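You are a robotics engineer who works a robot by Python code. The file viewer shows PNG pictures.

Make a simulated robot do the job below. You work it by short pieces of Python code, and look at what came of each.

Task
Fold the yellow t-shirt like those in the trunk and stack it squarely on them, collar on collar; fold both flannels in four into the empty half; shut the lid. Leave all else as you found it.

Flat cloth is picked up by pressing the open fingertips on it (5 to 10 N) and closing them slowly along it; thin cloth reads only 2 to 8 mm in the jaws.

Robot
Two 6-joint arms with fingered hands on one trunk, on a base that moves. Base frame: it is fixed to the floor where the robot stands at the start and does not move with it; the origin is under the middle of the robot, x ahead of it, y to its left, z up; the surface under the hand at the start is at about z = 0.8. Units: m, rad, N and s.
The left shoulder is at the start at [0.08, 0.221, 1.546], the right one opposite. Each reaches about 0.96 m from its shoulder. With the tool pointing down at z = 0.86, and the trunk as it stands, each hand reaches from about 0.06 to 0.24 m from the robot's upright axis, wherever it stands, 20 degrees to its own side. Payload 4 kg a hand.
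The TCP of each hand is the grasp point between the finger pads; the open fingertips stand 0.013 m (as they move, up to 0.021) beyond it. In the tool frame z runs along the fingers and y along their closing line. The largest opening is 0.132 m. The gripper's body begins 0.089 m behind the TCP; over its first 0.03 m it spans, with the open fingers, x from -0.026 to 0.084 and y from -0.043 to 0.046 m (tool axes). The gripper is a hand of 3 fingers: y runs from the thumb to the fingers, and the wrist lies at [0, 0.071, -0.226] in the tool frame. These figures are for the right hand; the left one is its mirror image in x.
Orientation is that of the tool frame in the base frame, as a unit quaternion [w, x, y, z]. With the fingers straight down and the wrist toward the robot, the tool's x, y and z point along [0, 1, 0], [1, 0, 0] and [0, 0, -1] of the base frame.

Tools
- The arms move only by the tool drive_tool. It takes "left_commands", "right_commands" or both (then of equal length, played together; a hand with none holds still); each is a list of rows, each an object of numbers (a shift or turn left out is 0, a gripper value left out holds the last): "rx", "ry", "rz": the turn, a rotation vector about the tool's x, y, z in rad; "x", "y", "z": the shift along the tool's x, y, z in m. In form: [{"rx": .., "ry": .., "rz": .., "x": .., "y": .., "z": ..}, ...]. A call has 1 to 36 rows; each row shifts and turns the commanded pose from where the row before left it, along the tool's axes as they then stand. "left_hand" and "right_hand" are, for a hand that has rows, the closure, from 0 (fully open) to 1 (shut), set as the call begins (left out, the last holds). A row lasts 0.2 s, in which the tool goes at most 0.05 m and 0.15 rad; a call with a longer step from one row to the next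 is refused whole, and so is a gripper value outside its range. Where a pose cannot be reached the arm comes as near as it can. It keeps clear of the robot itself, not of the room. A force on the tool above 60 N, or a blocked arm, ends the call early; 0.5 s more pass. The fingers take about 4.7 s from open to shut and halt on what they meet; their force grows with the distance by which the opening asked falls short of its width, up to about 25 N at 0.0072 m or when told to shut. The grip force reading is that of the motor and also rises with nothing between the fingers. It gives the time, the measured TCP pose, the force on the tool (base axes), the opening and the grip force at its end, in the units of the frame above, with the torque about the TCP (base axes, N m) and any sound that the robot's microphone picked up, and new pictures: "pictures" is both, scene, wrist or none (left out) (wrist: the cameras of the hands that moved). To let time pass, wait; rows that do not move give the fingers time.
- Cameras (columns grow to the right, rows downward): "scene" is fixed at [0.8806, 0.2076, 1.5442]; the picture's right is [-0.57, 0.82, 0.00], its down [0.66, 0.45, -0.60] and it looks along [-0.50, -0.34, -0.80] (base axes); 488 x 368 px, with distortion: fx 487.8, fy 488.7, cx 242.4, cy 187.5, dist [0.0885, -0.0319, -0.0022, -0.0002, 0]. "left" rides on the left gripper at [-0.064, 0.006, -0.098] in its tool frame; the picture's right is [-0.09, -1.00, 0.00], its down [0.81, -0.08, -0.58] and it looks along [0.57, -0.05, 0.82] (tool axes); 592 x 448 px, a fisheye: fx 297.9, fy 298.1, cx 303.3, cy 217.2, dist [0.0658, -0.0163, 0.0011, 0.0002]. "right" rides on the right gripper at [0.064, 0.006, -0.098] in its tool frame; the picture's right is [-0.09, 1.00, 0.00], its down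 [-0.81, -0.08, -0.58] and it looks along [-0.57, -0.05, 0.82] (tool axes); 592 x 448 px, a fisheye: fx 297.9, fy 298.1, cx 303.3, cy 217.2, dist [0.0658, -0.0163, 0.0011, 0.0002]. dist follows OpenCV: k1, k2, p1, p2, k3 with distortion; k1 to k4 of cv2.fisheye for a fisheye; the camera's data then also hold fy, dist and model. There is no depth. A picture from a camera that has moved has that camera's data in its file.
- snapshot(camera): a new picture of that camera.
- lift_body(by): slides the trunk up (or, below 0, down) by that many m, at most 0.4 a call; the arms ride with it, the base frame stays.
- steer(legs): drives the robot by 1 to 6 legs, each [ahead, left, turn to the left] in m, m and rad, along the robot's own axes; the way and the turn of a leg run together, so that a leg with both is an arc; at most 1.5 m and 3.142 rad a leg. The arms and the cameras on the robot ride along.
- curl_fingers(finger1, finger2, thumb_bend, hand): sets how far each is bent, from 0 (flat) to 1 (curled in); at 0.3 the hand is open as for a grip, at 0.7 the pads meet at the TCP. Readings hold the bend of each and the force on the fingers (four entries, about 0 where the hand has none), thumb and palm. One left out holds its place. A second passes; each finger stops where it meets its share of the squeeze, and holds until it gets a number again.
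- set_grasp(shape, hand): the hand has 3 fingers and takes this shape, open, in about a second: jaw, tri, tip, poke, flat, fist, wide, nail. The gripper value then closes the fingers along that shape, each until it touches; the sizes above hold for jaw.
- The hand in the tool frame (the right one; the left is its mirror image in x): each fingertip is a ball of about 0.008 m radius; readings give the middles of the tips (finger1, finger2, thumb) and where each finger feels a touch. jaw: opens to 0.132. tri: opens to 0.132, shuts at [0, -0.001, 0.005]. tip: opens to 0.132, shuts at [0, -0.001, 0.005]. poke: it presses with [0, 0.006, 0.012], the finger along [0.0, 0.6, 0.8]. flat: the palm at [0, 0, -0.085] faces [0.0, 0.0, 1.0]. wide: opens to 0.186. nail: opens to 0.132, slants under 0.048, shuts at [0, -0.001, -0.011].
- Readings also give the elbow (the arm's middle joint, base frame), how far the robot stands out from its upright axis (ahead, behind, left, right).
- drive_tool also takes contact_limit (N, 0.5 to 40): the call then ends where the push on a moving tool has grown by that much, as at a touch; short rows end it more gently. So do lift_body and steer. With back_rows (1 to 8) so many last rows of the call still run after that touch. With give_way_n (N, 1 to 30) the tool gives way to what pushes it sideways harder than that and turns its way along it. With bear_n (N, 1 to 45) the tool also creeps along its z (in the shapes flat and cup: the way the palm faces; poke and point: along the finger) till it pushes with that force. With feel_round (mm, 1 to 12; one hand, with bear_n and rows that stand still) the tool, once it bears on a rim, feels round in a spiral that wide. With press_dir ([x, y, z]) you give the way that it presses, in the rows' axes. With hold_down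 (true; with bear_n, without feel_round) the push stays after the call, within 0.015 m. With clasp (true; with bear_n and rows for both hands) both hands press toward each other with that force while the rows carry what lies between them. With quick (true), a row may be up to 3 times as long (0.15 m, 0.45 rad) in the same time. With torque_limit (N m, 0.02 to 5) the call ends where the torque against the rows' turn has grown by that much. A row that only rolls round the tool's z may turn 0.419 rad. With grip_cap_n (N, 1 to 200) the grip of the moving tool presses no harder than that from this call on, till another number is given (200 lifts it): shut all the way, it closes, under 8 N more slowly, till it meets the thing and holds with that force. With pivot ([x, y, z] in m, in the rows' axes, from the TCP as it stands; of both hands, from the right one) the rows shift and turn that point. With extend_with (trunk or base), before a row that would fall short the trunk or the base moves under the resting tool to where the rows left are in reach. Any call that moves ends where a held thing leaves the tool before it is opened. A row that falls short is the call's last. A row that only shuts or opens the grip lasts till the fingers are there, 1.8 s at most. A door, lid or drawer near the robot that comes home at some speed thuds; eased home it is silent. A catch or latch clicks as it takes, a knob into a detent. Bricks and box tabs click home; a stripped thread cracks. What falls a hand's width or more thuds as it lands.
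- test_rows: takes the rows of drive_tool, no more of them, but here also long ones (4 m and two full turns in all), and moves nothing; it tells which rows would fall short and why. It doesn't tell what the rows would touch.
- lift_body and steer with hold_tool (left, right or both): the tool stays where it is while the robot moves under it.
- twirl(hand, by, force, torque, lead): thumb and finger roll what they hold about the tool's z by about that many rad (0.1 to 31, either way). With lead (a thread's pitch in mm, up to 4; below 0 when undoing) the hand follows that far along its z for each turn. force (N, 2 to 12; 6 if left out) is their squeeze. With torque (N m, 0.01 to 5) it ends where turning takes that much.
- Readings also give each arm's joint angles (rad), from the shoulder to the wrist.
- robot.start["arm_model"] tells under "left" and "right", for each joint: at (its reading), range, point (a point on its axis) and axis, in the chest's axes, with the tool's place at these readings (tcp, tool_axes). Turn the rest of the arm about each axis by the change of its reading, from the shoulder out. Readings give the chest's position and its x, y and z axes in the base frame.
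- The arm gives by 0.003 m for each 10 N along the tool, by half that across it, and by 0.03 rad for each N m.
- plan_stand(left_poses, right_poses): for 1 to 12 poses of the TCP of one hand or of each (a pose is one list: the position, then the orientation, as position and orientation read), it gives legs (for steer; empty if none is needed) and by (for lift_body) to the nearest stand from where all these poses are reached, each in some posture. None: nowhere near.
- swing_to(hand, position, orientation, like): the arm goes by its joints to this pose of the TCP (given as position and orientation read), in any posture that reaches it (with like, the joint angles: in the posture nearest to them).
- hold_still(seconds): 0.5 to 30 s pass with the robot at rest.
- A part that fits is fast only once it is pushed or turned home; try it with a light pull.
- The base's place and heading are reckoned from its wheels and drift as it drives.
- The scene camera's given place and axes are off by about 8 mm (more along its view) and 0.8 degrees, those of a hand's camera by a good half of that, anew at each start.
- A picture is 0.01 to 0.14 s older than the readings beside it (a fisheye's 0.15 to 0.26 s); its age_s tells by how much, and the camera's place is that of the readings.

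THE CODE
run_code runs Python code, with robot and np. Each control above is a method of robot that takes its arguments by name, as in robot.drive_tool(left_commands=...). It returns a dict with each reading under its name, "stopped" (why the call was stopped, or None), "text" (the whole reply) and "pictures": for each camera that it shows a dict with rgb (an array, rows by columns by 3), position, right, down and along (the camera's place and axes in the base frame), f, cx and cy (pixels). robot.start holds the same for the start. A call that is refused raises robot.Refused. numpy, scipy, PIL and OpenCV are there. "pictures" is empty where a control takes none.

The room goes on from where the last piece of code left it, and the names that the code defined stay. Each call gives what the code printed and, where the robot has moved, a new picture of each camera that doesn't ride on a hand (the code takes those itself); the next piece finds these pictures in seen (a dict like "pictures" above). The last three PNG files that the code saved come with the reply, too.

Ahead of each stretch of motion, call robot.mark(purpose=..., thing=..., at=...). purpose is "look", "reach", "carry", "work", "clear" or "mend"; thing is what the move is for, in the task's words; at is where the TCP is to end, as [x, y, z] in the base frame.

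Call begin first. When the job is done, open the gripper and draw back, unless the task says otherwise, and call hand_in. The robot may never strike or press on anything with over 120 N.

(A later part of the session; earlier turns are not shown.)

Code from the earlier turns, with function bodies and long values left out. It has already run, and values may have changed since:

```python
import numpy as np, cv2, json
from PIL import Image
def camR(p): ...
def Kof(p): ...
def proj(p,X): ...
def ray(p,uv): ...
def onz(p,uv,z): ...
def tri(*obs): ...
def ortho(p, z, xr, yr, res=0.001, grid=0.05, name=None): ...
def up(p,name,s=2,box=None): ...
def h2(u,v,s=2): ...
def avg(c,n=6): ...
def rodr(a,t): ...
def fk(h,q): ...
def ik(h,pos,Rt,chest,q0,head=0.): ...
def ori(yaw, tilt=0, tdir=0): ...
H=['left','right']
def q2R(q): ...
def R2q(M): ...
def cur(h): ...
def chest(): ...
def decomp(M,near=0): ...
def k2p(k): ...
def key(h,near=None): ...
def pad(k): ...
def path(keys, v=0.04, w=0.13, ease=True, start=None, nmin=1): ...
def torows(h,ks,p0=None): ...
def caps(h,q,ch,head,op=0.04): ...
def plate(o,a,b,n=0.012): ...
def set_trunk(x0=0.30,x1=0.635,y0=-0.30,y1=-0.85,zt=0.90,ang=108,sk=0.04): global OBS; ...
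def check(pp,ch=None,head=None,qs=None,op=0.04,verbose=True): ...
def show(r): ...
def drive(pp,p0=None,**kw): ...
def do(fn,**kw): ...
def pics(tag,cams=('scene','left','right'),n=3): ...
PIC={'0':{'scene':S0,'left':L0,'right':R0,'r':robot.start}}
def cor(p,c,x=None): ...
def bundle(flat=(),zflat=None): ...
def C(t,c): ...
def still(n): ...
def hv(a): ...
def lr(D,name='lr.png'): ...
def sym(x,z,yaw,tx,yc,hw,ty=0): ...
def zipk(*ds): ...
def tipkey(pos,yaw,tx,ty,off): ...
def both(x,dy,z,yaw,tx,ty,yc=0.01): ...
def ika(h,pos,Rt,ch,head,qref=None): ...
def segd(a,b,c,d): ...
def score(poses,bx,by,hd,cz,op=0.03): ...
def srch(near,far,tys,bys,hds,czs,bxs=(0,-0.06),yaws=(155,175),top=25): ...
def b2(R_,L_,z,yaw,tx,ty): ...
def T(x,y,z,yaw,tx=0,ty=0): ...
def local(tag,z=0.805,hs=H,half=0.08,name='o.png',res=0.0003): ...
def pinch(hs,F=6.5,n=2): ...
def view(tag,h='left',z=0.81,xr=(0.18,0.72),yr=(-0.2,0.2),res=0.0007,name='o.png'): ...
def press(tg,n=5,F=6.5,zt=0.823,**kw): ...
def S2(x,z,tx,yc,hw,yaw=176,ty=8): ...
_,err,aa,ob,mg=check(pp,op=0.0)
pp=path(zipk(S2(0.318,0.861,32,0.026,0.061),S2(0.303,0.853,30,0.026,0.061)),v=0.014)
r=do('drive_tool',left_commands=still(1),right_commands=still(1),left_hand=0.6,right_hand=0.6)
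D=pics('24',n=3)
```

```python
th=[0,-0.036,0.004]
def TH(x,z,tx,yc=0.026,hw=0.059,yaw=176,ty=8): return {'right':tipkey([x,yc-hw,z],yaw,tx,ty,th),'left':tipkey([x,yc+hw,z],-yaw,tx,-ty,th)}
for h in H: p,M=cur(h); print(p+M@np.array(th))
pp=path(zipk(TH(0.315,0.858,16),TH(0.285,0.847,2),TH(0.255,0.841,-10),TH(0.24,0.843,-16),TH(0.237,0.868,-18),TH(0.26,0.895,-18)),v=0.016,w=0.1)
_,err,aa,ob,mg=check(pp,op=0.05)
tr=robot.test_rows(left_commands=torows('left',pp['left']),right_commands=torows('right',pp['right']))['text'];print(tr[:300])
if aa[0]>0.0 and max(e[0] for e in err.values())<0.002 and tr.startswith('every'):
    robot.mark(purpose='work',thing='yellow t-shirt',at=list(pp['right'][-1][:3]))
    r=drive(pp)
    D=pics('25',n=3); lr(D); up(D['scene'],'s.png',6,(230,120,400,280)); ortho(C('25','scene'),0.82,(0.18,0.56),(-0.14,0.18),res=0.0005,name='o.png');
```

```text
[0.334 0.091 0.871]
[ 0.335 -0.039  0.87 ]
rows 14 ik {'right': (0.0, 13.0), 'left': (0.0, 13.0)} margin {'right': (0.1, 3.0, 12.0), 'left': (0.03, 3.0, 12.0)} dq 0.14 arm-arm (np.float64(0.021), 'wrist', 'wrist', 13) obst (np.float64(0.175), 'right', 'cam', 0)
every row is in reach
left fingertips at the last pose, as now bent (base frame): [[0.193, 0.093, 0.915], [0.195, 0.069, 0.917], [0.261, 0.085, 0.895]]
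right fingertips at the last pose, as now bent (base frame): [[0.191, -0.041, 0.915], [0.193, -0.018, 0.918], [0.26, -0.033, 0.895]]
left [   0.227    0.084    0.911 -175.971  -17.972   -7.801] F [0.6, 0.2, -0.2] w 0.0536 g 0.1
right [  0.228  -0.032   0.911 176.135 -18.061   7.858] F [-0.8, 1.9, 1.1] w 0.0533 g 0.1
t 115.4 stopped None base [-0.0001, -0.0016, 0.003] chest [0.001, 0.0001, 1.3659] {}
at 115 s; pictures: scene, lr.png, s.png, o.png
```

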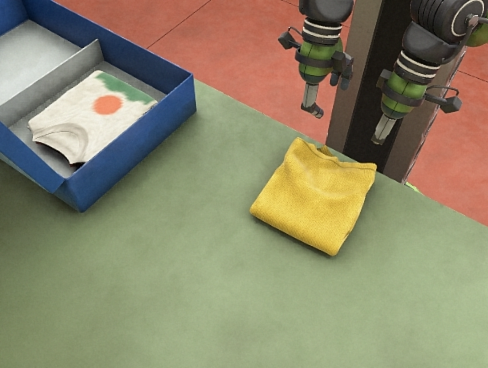

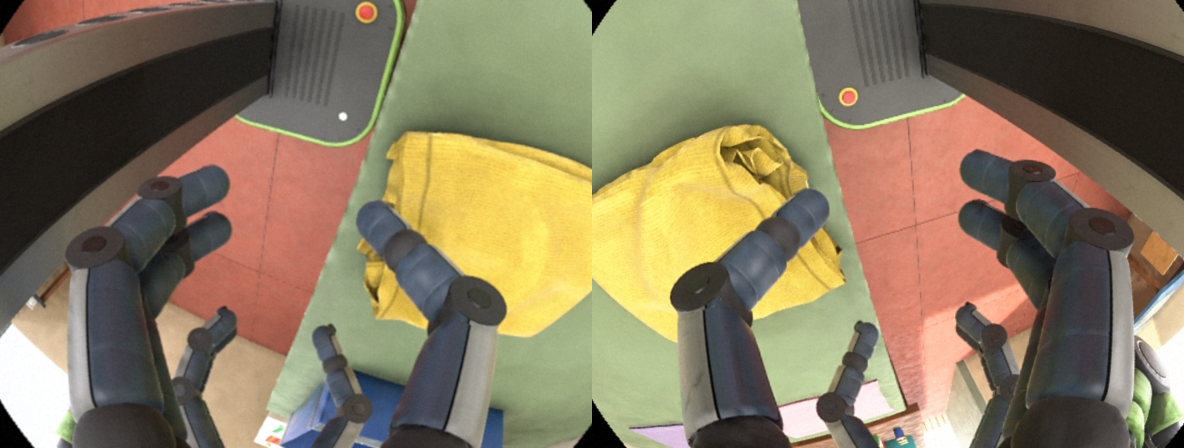

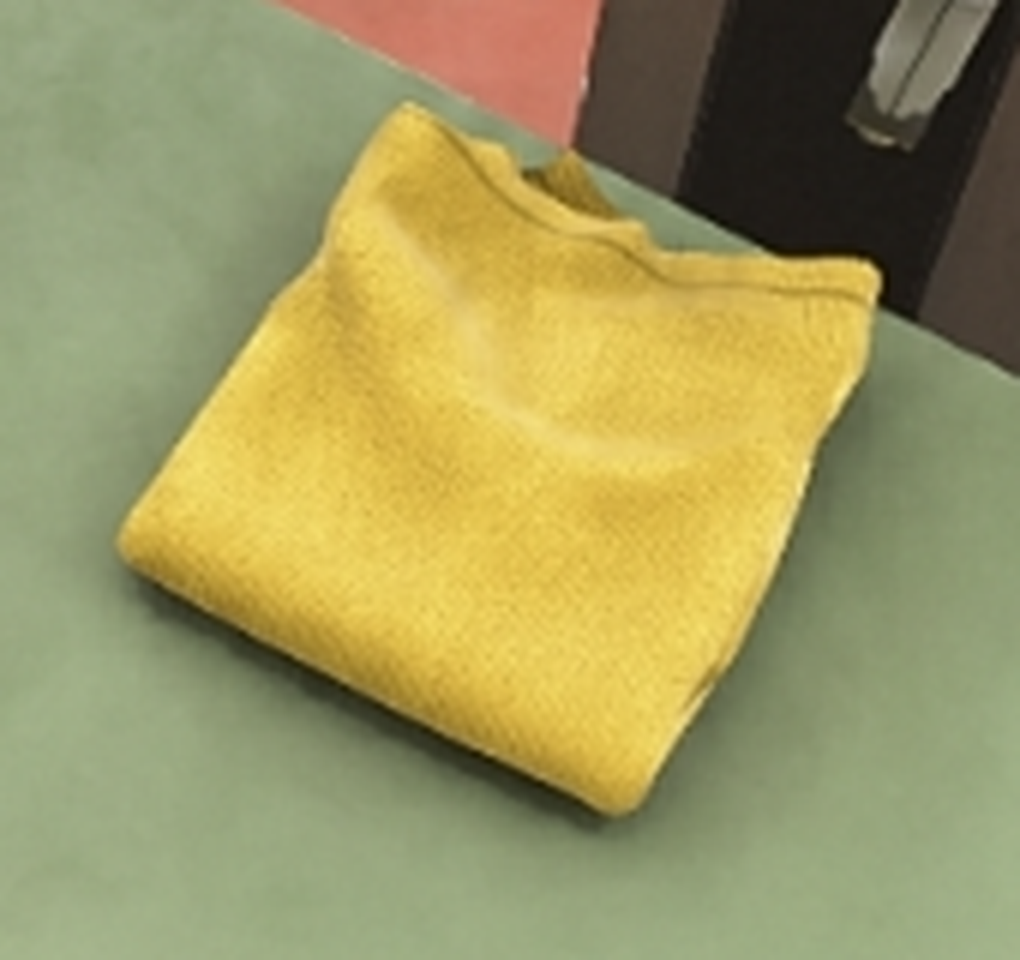

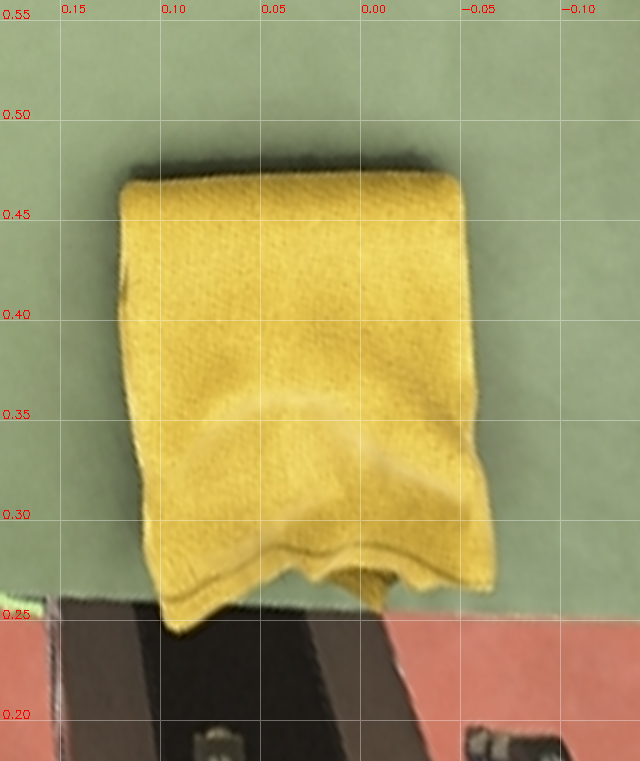

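```python
pp=path(zipk(S2(0.33,0.905,-14,0.03,0.06),S2(0.43,0.885,-9,0.034,0.06),S2(0.456,0.858,-8,0.035,0.06)),v=0.04,w=0.1)
_,err,aa,ob,mg=check(pp,op=0.04)
if aa[0]>0.0 and max(e[0] for e in err.values())<0.002:
    robot.mark(purpose='reach',thing='yellow t-shirt',at=[0.456,-0.025,0.822])
    r=drive(pp,left_hand=0.73,right_hand=0.73)
    D=pics('26',n=3); lr(D); local('26',z=0.815,name='a.png')
```

```text
rows 8 ik {'right': (0.0, 7.0), 'left': (0.0, 7.0)} margin {'right': (0.13, 3.0, 0.0), 'left': (0.06, 3.0, 0.0)} dq 0.09 arm-arm (np.float64(0.019), 'wrist', 'wrist', 7) obst (np.float64(0.155), 'right', 'fore', 7)
left [   0.457    0.096    0.862 -176.089   -8.328   -8.244] F [0.6, 0.2, 0.9] w 0.0365 g 0.1
right [  0.457  -0.026   0.863 175.848  -8.071   8.004] F [-0.3, 0.4, 0.7] w 0.0362 g 0.0
t 117.5 stopped None base [-0.0001, -0.0016, 0.003] chest [0.0021, 0.0002, 1.3659] {}
at 118 s; pictures: scene, lr.png, a.png
```

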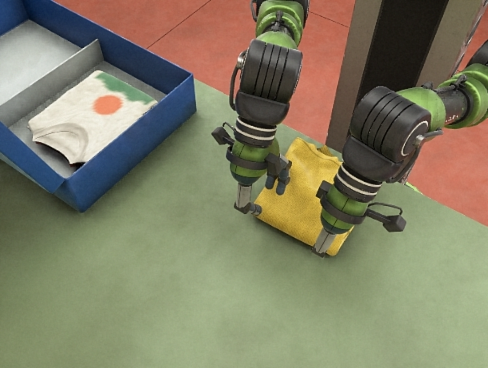

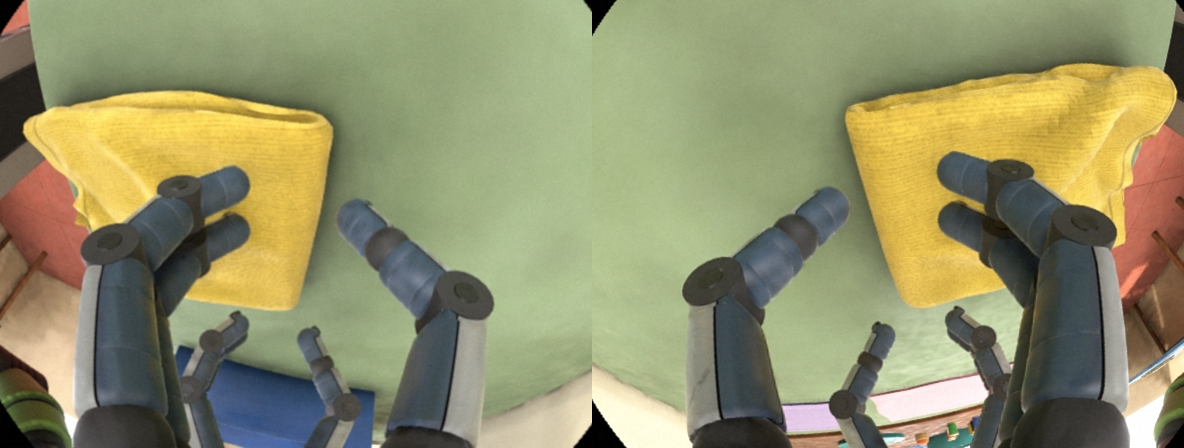

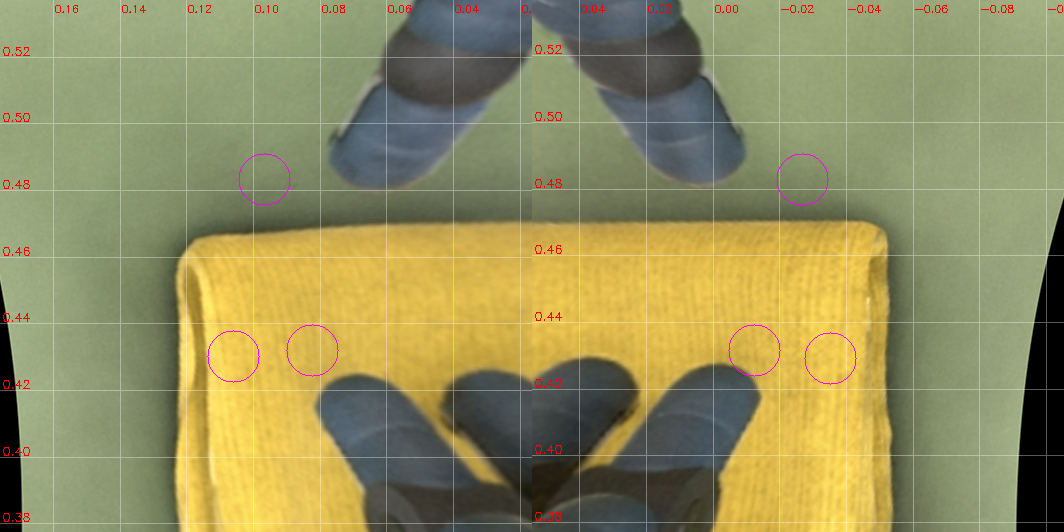

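```python
r=press({'left':(0.453,0.096),'right':(0.456,-0.025)},zt=0.83,n=7,F=6)
D=pics('27a',n=1)
if min(r[h+'_contact_force'][2] for h in H)>4: r=pinch(H,F=6)
D=pics('27',n=1)
Image.fromarray(np.vstack([np.hstack([PIC[t]['left']['rgb'],PIC[t]['right']['rgb']]) for t in ('27a','27')])).save('lr.png')
```

```text
left [   0.452    0.095    0.822 -176.011   -8.161   -8.077] F [0.8, 0.5, 1.5] w 0.0365 g 0.0
right [  0.456  -0.024   0.826 175.848  -7.903   8.161] F [0.2, 0.9, 1.1] w 0.0362 g 0.0
t 119.9 stopped None base [-0.0001, -0.0016, 0.003] chest [0.0022, 0.0002, 1.366] {}
at 120 s; pictures: scene, lr.png
```

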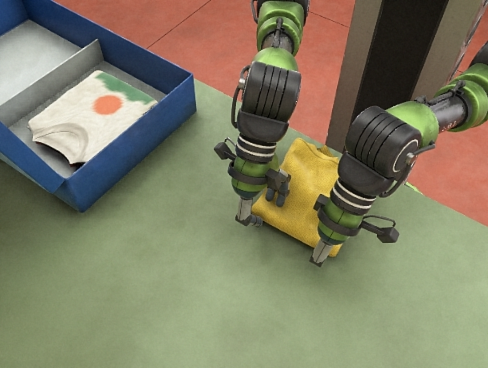

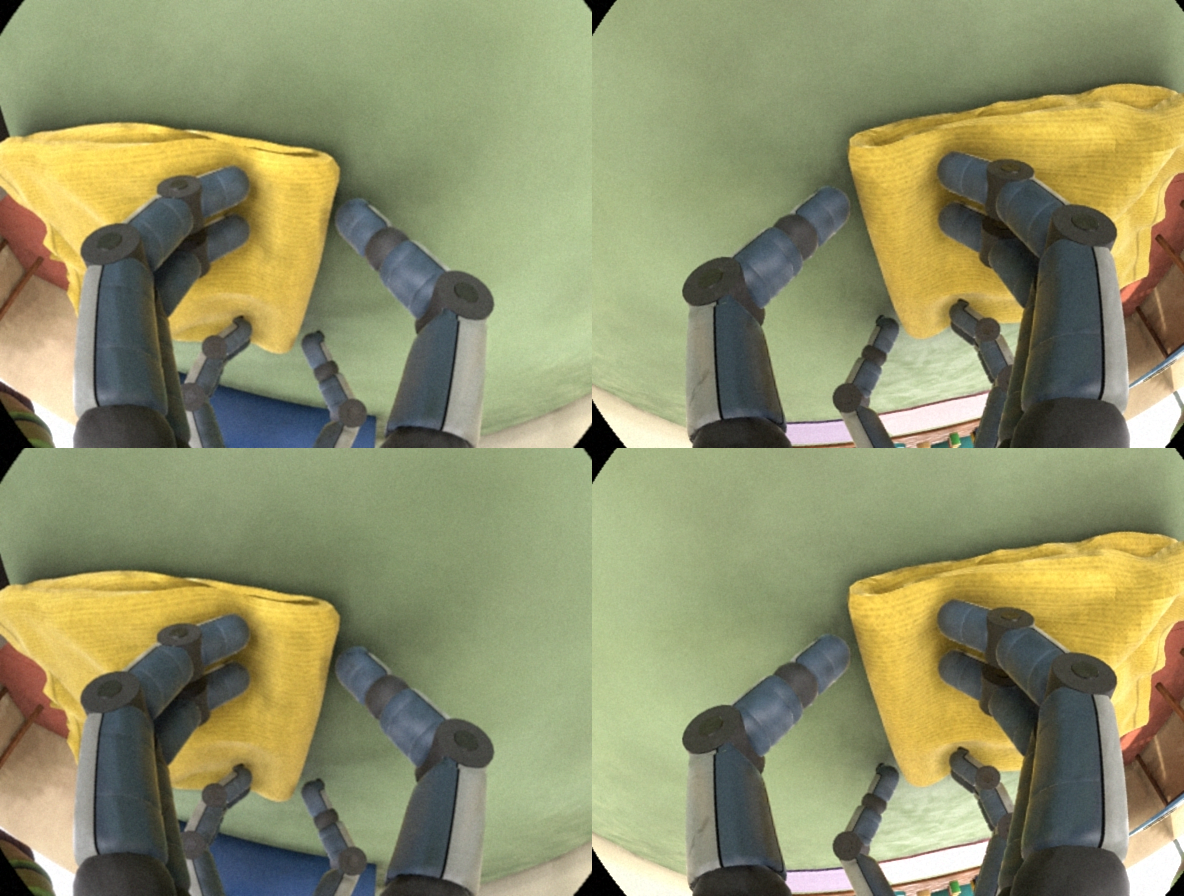

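```python
r=do('drive_tool',left_commands=[dict(z=0.002)]+still(5),right_commands=[dict(z=0.005)]+still(5),bear_n=6.5)
if min(r[h+'_contact_force'][2] for h in H)>4: r=pinch(H,F=6.5)
D=pics('27',n=1); lr(D)
```

```text
left [   0.452    0.094    0.819 -176.011   -8.167   -7.915] F [0.5, 1.3, 5.6] w 0.0365 g 0.0
right [  0.455  -0.024   0.819 175.848  -8.071   8.004] F [0.1, -0.2, 4.9] w 0.0355 g 0.1
t 121.3 stopped None base [-0.0001, -0.0016, 0.003] chest [0.0014, 0.0002, 1.3661] {}
left [   0.451    0.094    0.82  -176.011   -8.406   -8.003] F [-1.5, 0.0, 6.8] w 0.007 g 25.0
right [  0.455  -0.022   0.819 175.764  -7.98    8.256] F [-0.7, 1.4, 6.5] w 0.0041 g 24.7
t 124.3 stopped None base [-0.0001, -0.0016, 0.003] chest [0.0009, 0.0002, 1.366] {}
at 126 s; pictures: scene, lr.png
```

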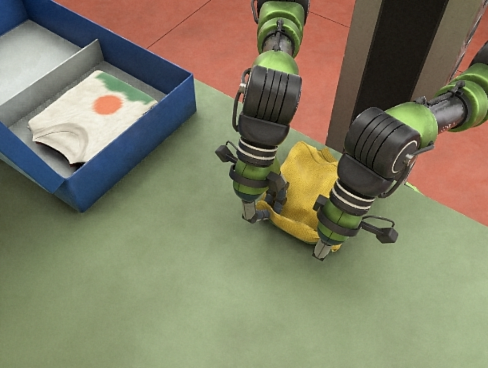

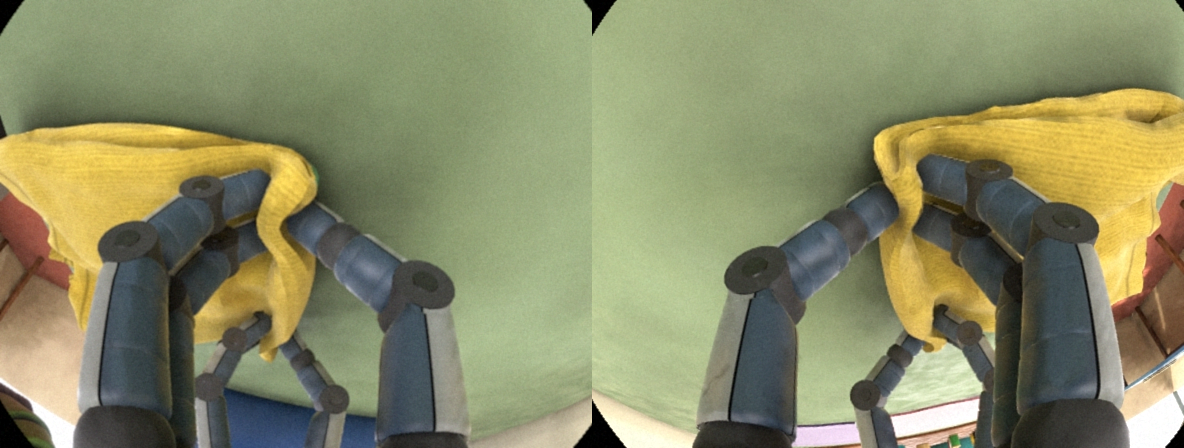

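```python
pp=path(zipk(S2(0.449,0.87,-6,0.036,0.059),S2(0.455,0.96,2,0.036,0.06),S2(0.50,1.07,14,0.03,0.06),S2(0.545,1.165,24,0.02,0.06)),v=0.026,w=0.1)
_,err,aa,ob,mg=check(pp,op=0.0)
tr=robot.test_rows(left_commands=torows('left',pp['left']),right_commands=torows('right',pp['right']))['text'];print(tr[:300])
if aa[0]>0.0 and max(e[0] for e in err.values())<0.002 and tr.startswith('every'):
    robot.mark(purpose='carry',thing='yellow t-shirt',at=[0.365,-0.488,0.875])
    r=drive(pp)
    D=pics('28',n=2); lr(D); up(D['scene'],'s.png')
```

```text
rows 16 ik {'right': (0.0, 15.0), 'left': (0.0, 15.0)} margin {'right': (0.19, 6.0, 15.0), 'left': (0.15, 6.0, 15.0)} dq 0.07 arm-arm (np.float64(0.009), 'wrist', 'wrist', 15) obst (np.float64(0.152), 'right', 'upper', 10)
every row is in reach
left fingertips at the last pose, as now bent (base frame): [[0.527, 0.092, 1.156], [0.533, 0.068, 1.159], [0.546, 0.082, 1.168]]
right fingertips at the last pose, as now bent (base frame): [[0.527, -0.051, 1.155], [0.533, -0.027, 1.159], [0.548, -0.041, 1.166]]
left [   0.542    0.081    1.168 -176.01    24.241   -8.069] F [-0.3, -0.3, 0.3] w 0.0067 g 25.5
right [  0.543  -0.04    1.167 175.93   23.904   7.736] F [-0.7, 0.4, -2.0] w 0.0041 g 25.1
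t 131.9 stopped None base [-0.0001, -0.0016, 0.003] chest [0.0032, 0.0002, 1.3659] {}
at 134 s; pictures: scene, lr.png, s.png
```

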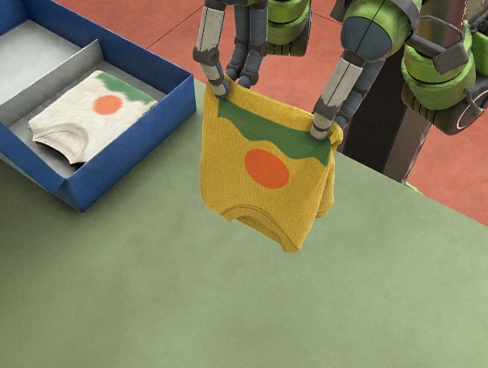

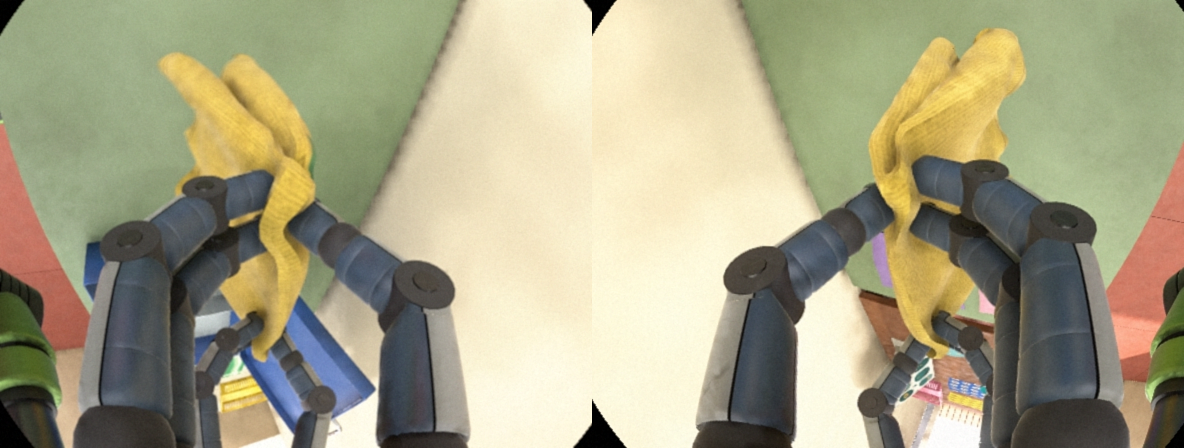

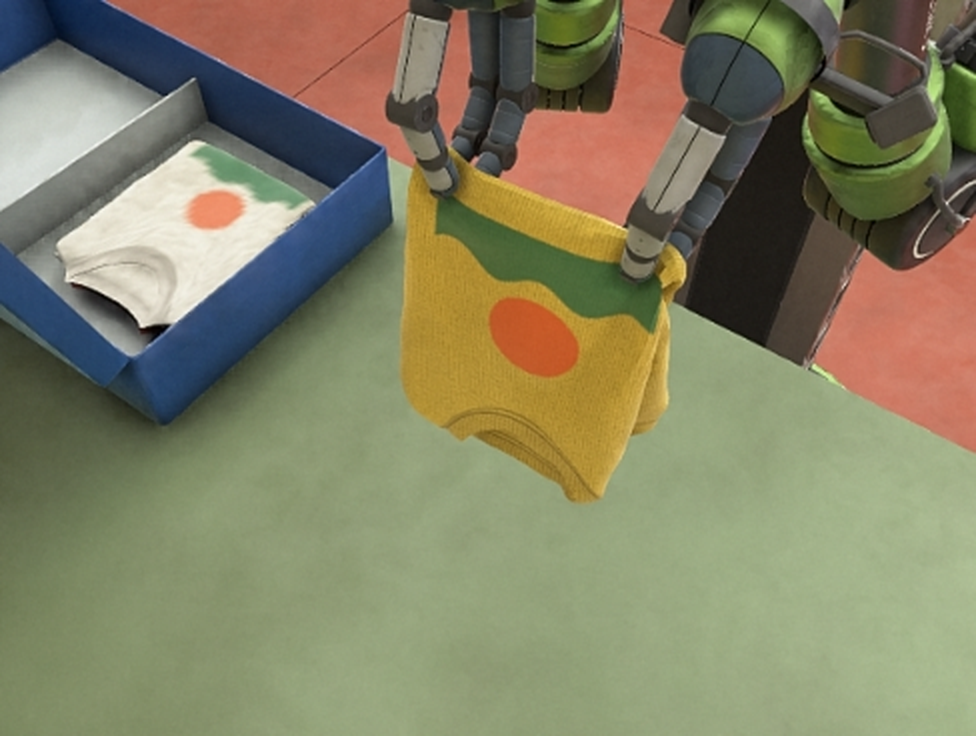

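```python
def onx(p,uv,x):
    r=ray(p,uv); t=(x-p['position'][0])/r[:,0]; return p['position']+r*t[:,None]
print(onx(C('28','scene'),[h2(463,441),h2(585,503),h2(403,385),h2(410,168),h2(680,250)],0.55))
ims=[]
for t,box in [('23',(200,268,560,448)),('28',(60,250,420,430)),('20',(100,268,460,448)),('5',(0,200,180,448))]:
    im=Image.fromarray(PIC[t]['left']['rgb']).crop(box); ims.append(np.array(im.resize((im.width*2,im.height*2),Image.LANCZOS)))
A=np.zeros((1080,1080,3),np.uint8); A[:360,:720]=ims[0]; A[360:720,:720]=ims[1]; A[720:,:720]=ims[2]; A[:496,720:]=ims[3]
Image.fromarray(A).save('a.png')
```

```text
[[ 0.55  -0.032  0.905]
 [ 0.55   0.077  0.914]
 [ 0.55  -0.087  0.936]
 [ 0.55  -0.066  1.162]
 [ 0.55   0.102  1.191]]
at 134 s; pictures: a.png
```

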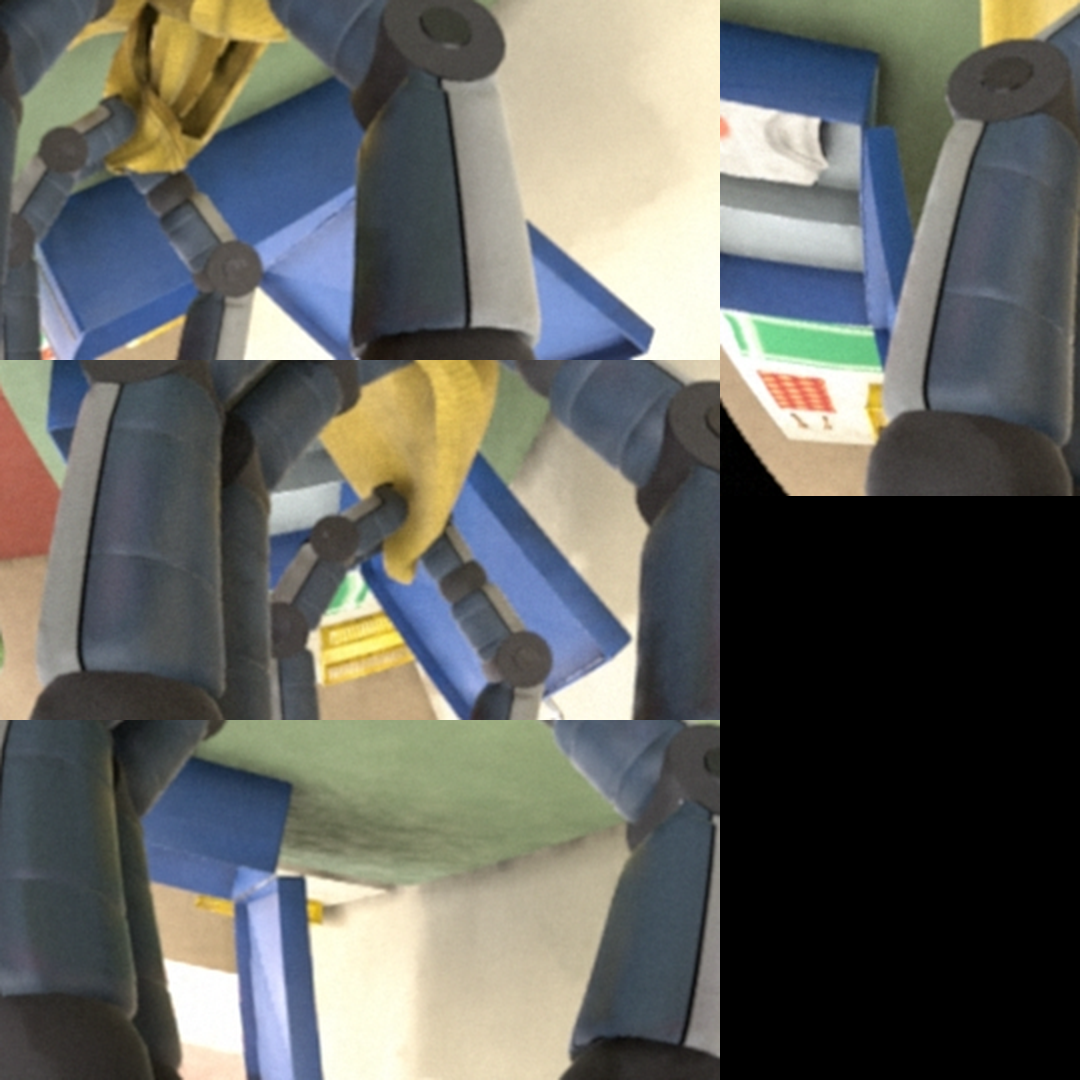

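```python
print('lid outer',tri((C('23','left'),(526.5,432.5)),(C('28','left'),(375,388))))
print('lid inner',tri((C('23','left'),(522.5,442.5)),(C('28','left'),(366,397))))
print('leg',onz(C('8','left'),[(322,257)],0.0),'left leg',onz(C('8','right'),[(872-592,266)],0.0))
print('table right end',onz(C('1','left'),[h2(412,810)],0.8),'left end',onz(C('1','right'),[h2(722,796)],0.8))
print('base',onz(C('8','left'),[(378,60),(300,163),(362,140)],0.25))
```

```text
lid outer (array([ 0.739, -0.306,  1.213]), [0.0002, 0.0002])
lid inner (array([ 0.718, -0.309,  1.22 ]), [0.0003, 0.0003])
leg [[ 0.236 -0.835  0.   ]] left leg [[0.273 0.9   0.   ]]
table right end [[ 0.953 -0.887  0.8  ]] left end [[1.025 0.758 0.8  ]]
base [[ 0.245  0.076  0.25 ]
 [ 0.11  -0.237  0.25 ]
 [ 0.257 -0.126  0.25 ]]
at 134 s; pictures: none, as the robot has not moved
```

```python
set_trunk(x0=0.30,x1=0.632,y0=-0.298,y1=-0.82,zt=0.902,ang=105,sk=0.022)
robot.mark(purpose='carry',thing='yellow t-shirt',at=[0.365,-0.488,0.875])
r=do('steer',legs=[[0,-0.44,0]])
D=pics('29',n=3); lr(D); up(D['scene'],'s.png',4,(0,0,260,230))
```

```text
left [   0.541   -0.358    1.167 -175.844   24.252   -8.034] F [-1.1, -0.1, 0.2] w 0.0067 g 24.8
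right [  0.543  -0.48    1.167 176.096  23.894   7.771] F [-0.1, 0.3, -1.6] w 0.0041 g 25.0
t 137.1 stopped None base [0.0015, -0.4408, 0.003] chest [0.0032, -0.4404, 1.3659] {}
at 137 s; pictures: scene, lr.png, s.png
```

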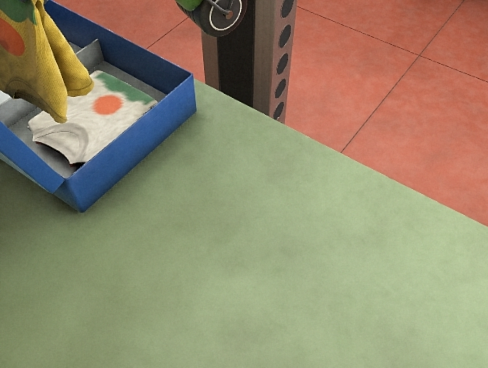

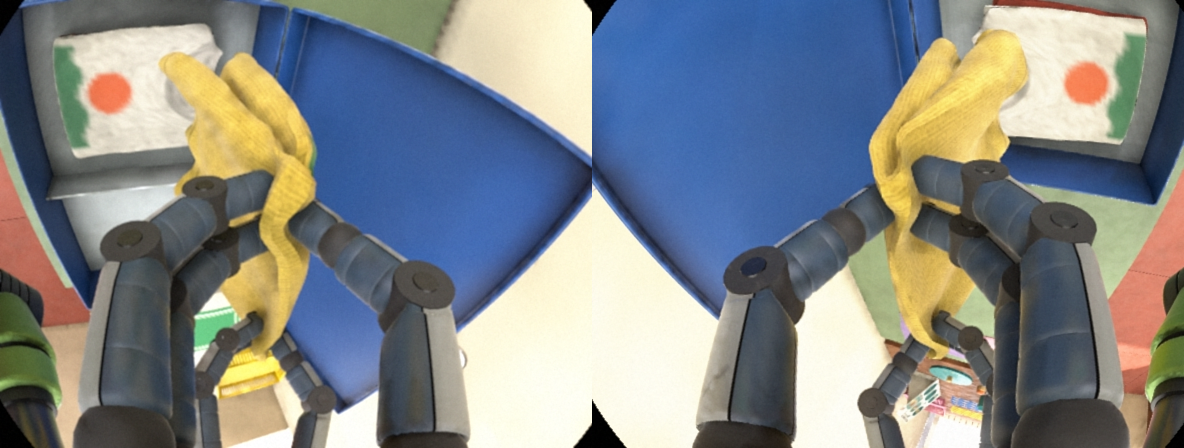

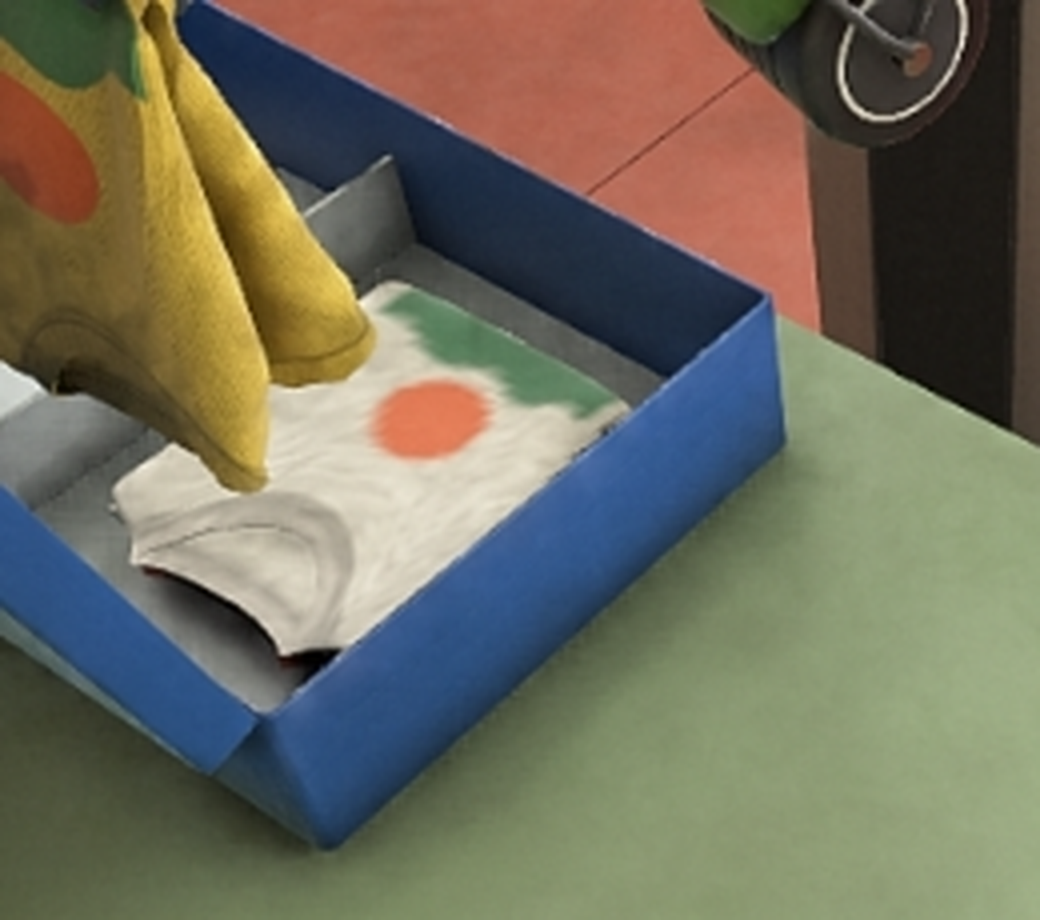

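```python
l_,r_,s_=C('29','left'),C('29','right'),C('29','scene')
print('sun',tri((l_,(110,93)),(r_,(495,83))), tri((l_,(110,93)),(s_,(107.6,104.6))))
print('nearL',tri((l_,(56,37)),(r_,(527,143))),'nearR',tri((l_,(77,157)),(r_,(553,18))))
print('hemL',tri((l_,(163,58)),(s_,(92.6,84.6))),'colL',tri((l_,(240,55)),(s_,(64,122))))
a=ortho(l_,0.84,(0.27,0.67),(-0.6,-0.27),res=0.0006); b=ortho(r_,0.84,(0.27,0.67),(-0.6,-0.27),res=0.0006)
Image.fromarray(np.hstack([a,b])).save('o.png')
```

```text
sun (array([ 0.422, -0.423,  0.84 ]), [0.0008, 0.0008]) (array([ 0.422, -0.424,  0.839]), [0.0003, 0.0003])
nearL (array([ 0.361, -0.341,  0.839]), [0.0001, 0.0001]) nearR (array([ 0.355, -0.515,  0.838]), [0.0009, 0.0009])
hemL (array([ 0.496, -0.345,  0.984]), [0.0021, 0.0021]) colL (array([ 0.569, -0.35 ,  0.953]), [0.0012, 0.0012])
at 137 s; pictures: o.png
```

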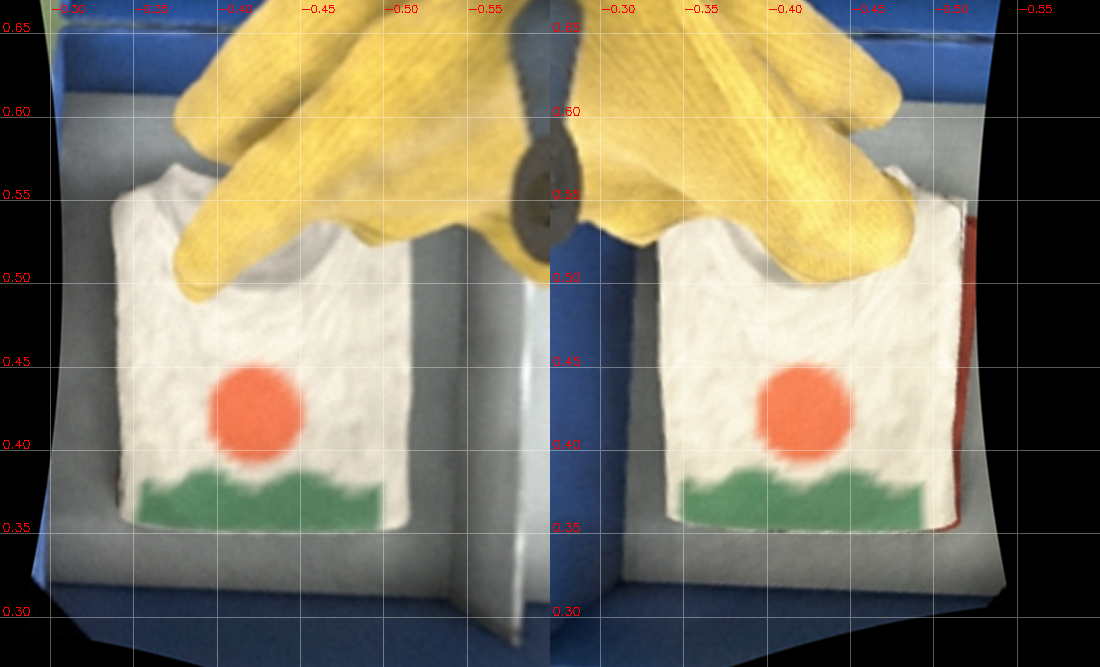

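```python
yc=-0.423
pp=path(zipk(S2(0.572,1.085,27,yc,0.06),S2(0.57,1.028,28,yc,0.06),S2(0.525,1.012,28,yc,0.06),S2(0.465,0.985,24,yc,0.06),S2(0.415,0.942,16,yc,0.06),S2(0.383,0.90,8,yc,0.06)),v=0.018,w=0.1)
_,err,aa,ob,mg=check(pp,op=0.0)
tr=robot.test_rows(left_commands=torows('left',pp['left']),right_commands=torows('right',pp['right']))['text'];print(tr[:100])
if aa[0]>0.0 and max(e[0] for e in err.values())<0.002 and tr.startswith('every') and ob[0]>0.005:
    r=drive(pp)
    D=pics('30',n=3); lr(D); up(D['scene'],'s.png',4,(0,0,260,230))
```

```text
rows 22 ik {'right': (0.0, 21.0), 'left': (0.0, 21.0)} margin {'right': (0.18, 3.0, 16.0), 'left': (0.13, 3.0, 16.0)} dq 0.07 arm-arm (np.float64(0.009), 'wrist', 'wrist', 5) obst (np.float64(0.035), 'right', 'f1', 21)
every row is in reach
left fingertips at the last pose, as now bent (base frame): [[0.367, -0.353, 0
left [   0.382   -0.364    0.905 -175.927    8.166   -8.076] F [0.3, -0.1, 0.9] w 0.0067 g 24.8
right [  0.382  -0.483   0.905 175.927   8.083   7.998] F [-0.2, 0.6, -0.2] w 0.0041 g 24.6
t 142.1 stopped None base [0.0015, -0.4408, 0.003] chest [0.0011, -0.4407, 1.3659] {}
at 145 s; pictures: scene, lr.png, s.png
```

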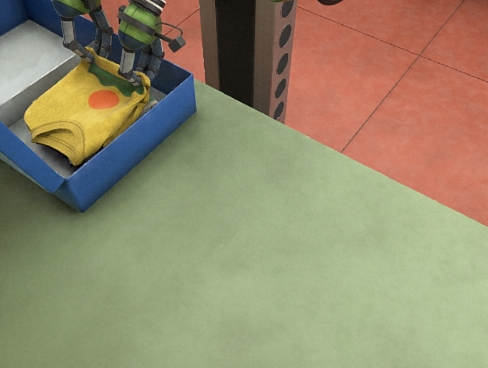

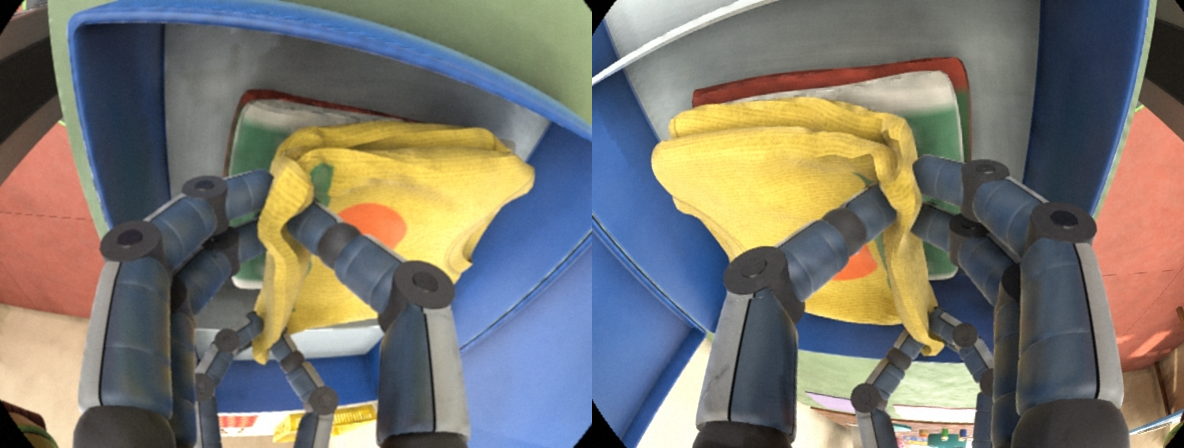

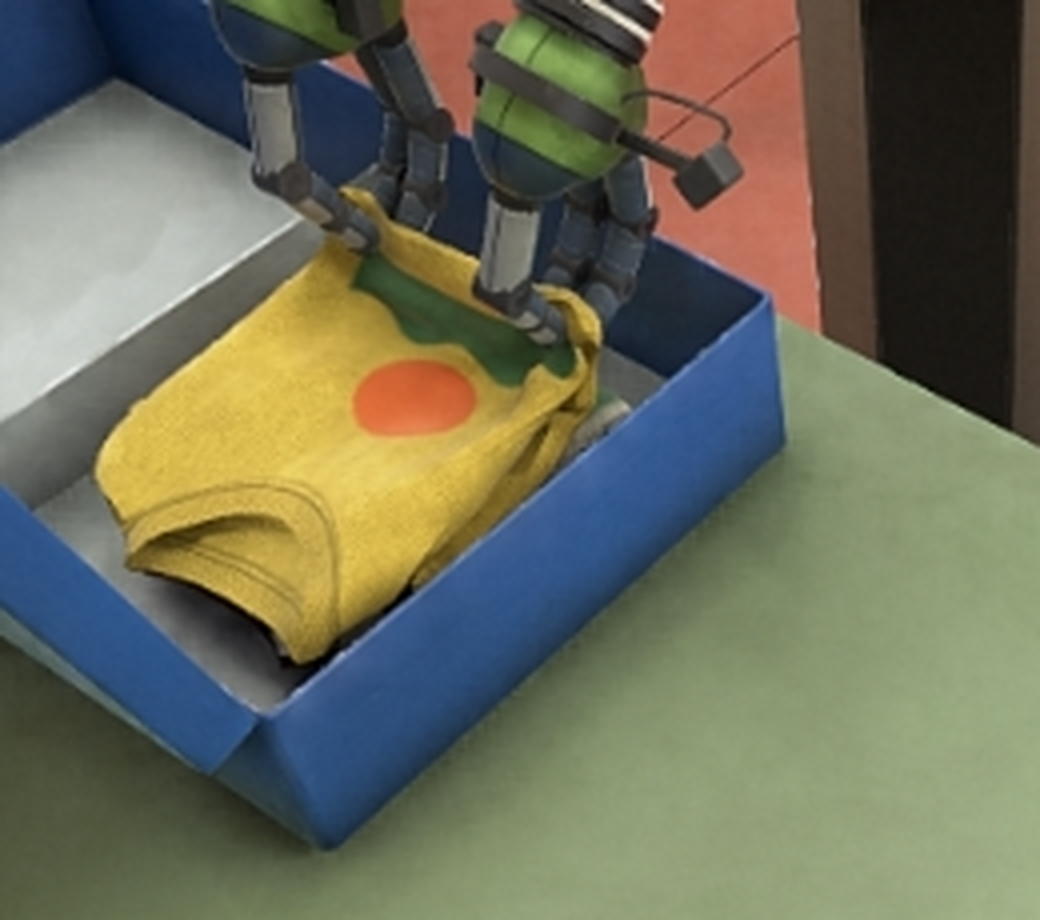

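```python
l_,r_,s_=C('30','left'),C('30','right'),C('30','scene')
print('colL',tri((l_,(533,175)),(s_,(75.5,165.5))),'colR',tri((l_,(469,265)),(s_,(31.5,140.8))))
print('shR',tri((r_,(61,152)),(s_,(23.5,117))))
a=ortho(l_,0.86,(0.28,0.66),(-0.58,-0.28),res=0.0007); b=ortho(r_,0.86,(0.28,0.66),(-0.58,-0.28),res=0.0007); c=ortho(s_,0.86,(0.28,0.66),(-0.58,-0.28),res=0.0007)
Image.fromarray(np.hstack([a,b,c])).save('o.png')
```

```text
colL (array([ 0.58 , -0.354,  0.852]), [0.0022, 0.0022]) colR (array([ 0.581, -0.465,  0.854]), [0.0038, 0.0038])
shR (array([ 0.553, -0.509,  0.863]), [0.0008, 0.0008])
at 145 s; pictures: o.png
```

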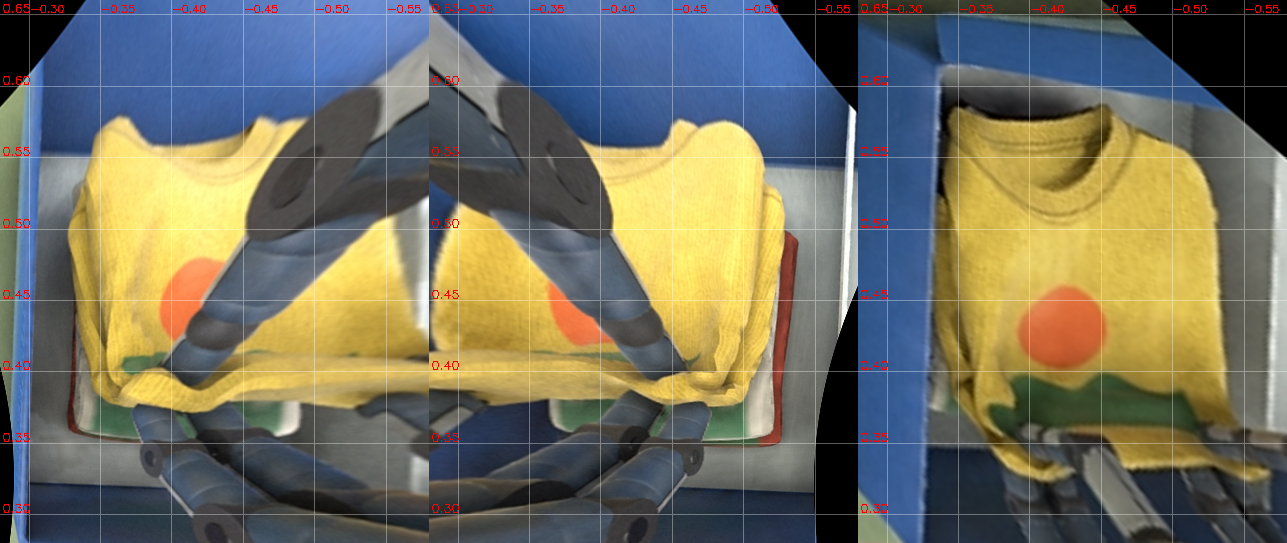

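```python
yc=-0.427
pp=path(zipk(S2(0.371,0.882,3,-0.425,0.06),S2(0.365,0.866,0,yc,0.06)),v=0.012,w=0.06)
_,err,aa,ob,mg=check(pp,op=0.025)
if ob[0]>0.003:
    r=drive(pp,contact_limit=8)
    robot.mark(purpose='clear',thing='yellow t-shirt',at=[0.36,-0.487,0.95])
    r=do('drive_tool',left_commands=still(1),right_commands=still(1),left_hand=0.78,right_hand=0.78)
    D=pics('31',n=2); lr(D); up(D['scene'],'s.png',4,(0,0,260,230))
```

```text
rows 5 ik {'right': (0.0, 4.0), 'left': (0.0, 4.0)} margin {'right': (0.24, 3.0, 0.0), 'left': (0.2, 3.0, 0.0)} dq 0.03 arm-arm (np.float64(0.019), 'wrist', 'wrist', 0) obst (np.float64(0.002), 'right', 'f1', 4)
at 145 s; pictures: none, as the robot has not moved
```

```python
def intool(tag,h,uv,x):
    p=C(tag,h); r=PIC[tag]['r']; P0=np.array(r[h+'_position']); M=q2R(r[h+'_orientation'])
    o=M.T@(p['position']-P0); d=ray(p,uv)@M; t=(x-o[0])/d[:,0]; return o+d*t[:,None]
print('closed finger DIP,PIP,PIP outer',intool('30','left',[(202,186),(123,238),(101,243)],-0.022))
print('open.036 finger DIP,PIP,outer',intool('26','left',[(178,186),(103,243),(81,250)],-0.022))
print('closed thumb',intool('30','left',[(424,280),(455,290)],-0.011))
```

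```text
closed finger DIP,PIP,PIP outer [[-0.022  0.032 -0.018]
 [-0.022  0.046 -0.047]
 [-0.022  0.051 -0.05 ]]
open.036 finger DIP,PIP,outer [[-0.022  0.04  -0.019]
 [-0.022  0.051 -0.05 ]
 [-0.022  0.056 -0.054]]
closed thumb [[-0.011 -0.039 -0.044]
 [-0.011 -0.049 -0.048]]
at 145 s; pictures: none, as the robot has not moved
```

```python
r=drive(pp)
robot.mark(purpose='clear',thing='yellow t-shirt',at=[0.36,-0.487,0.95])
r=do('drive_tool',left_commands=still(1),right_commands=still(1),left_hand=0.77,right_hand=0.77)
D=pics('31',n=2); lr(D); up(D['scene'],'s.png',4,(0,0,260,230))
```

```text
left [   0.365   -0.366    0.872 -175.938    0.114   -7.786] F [0.3, -1.3, 2.3] w 0.0067 g 25.4
right [  0.365  -0.487   0.872 176.101  -0.132   8.037] F [0.2, 1.6, 1.9] w 0.0041 g 24.8
t 146.9 stopped None base [0.0015, -0.4408, 0.003] chest [0.0009, -0.4407, 1.366] {}
left [   0.365   -0.366    0.872 -175.938    0.114   -7.786] F [0.4, 0.3, 1.3] w 0.0337 g 0.1
right [  0.365  -0.488   0.871 175.938  -0.121   8.037] F [-0.3, 0.1, 0.9] w 0.0317 g 0.1
t 148.6 stopped None base [0.0015, -0.4408, 0.003] chest [0.0009, -0.4408, 1.3659] {}
at 149 s; pictures: scene, lr.png, s.png
```

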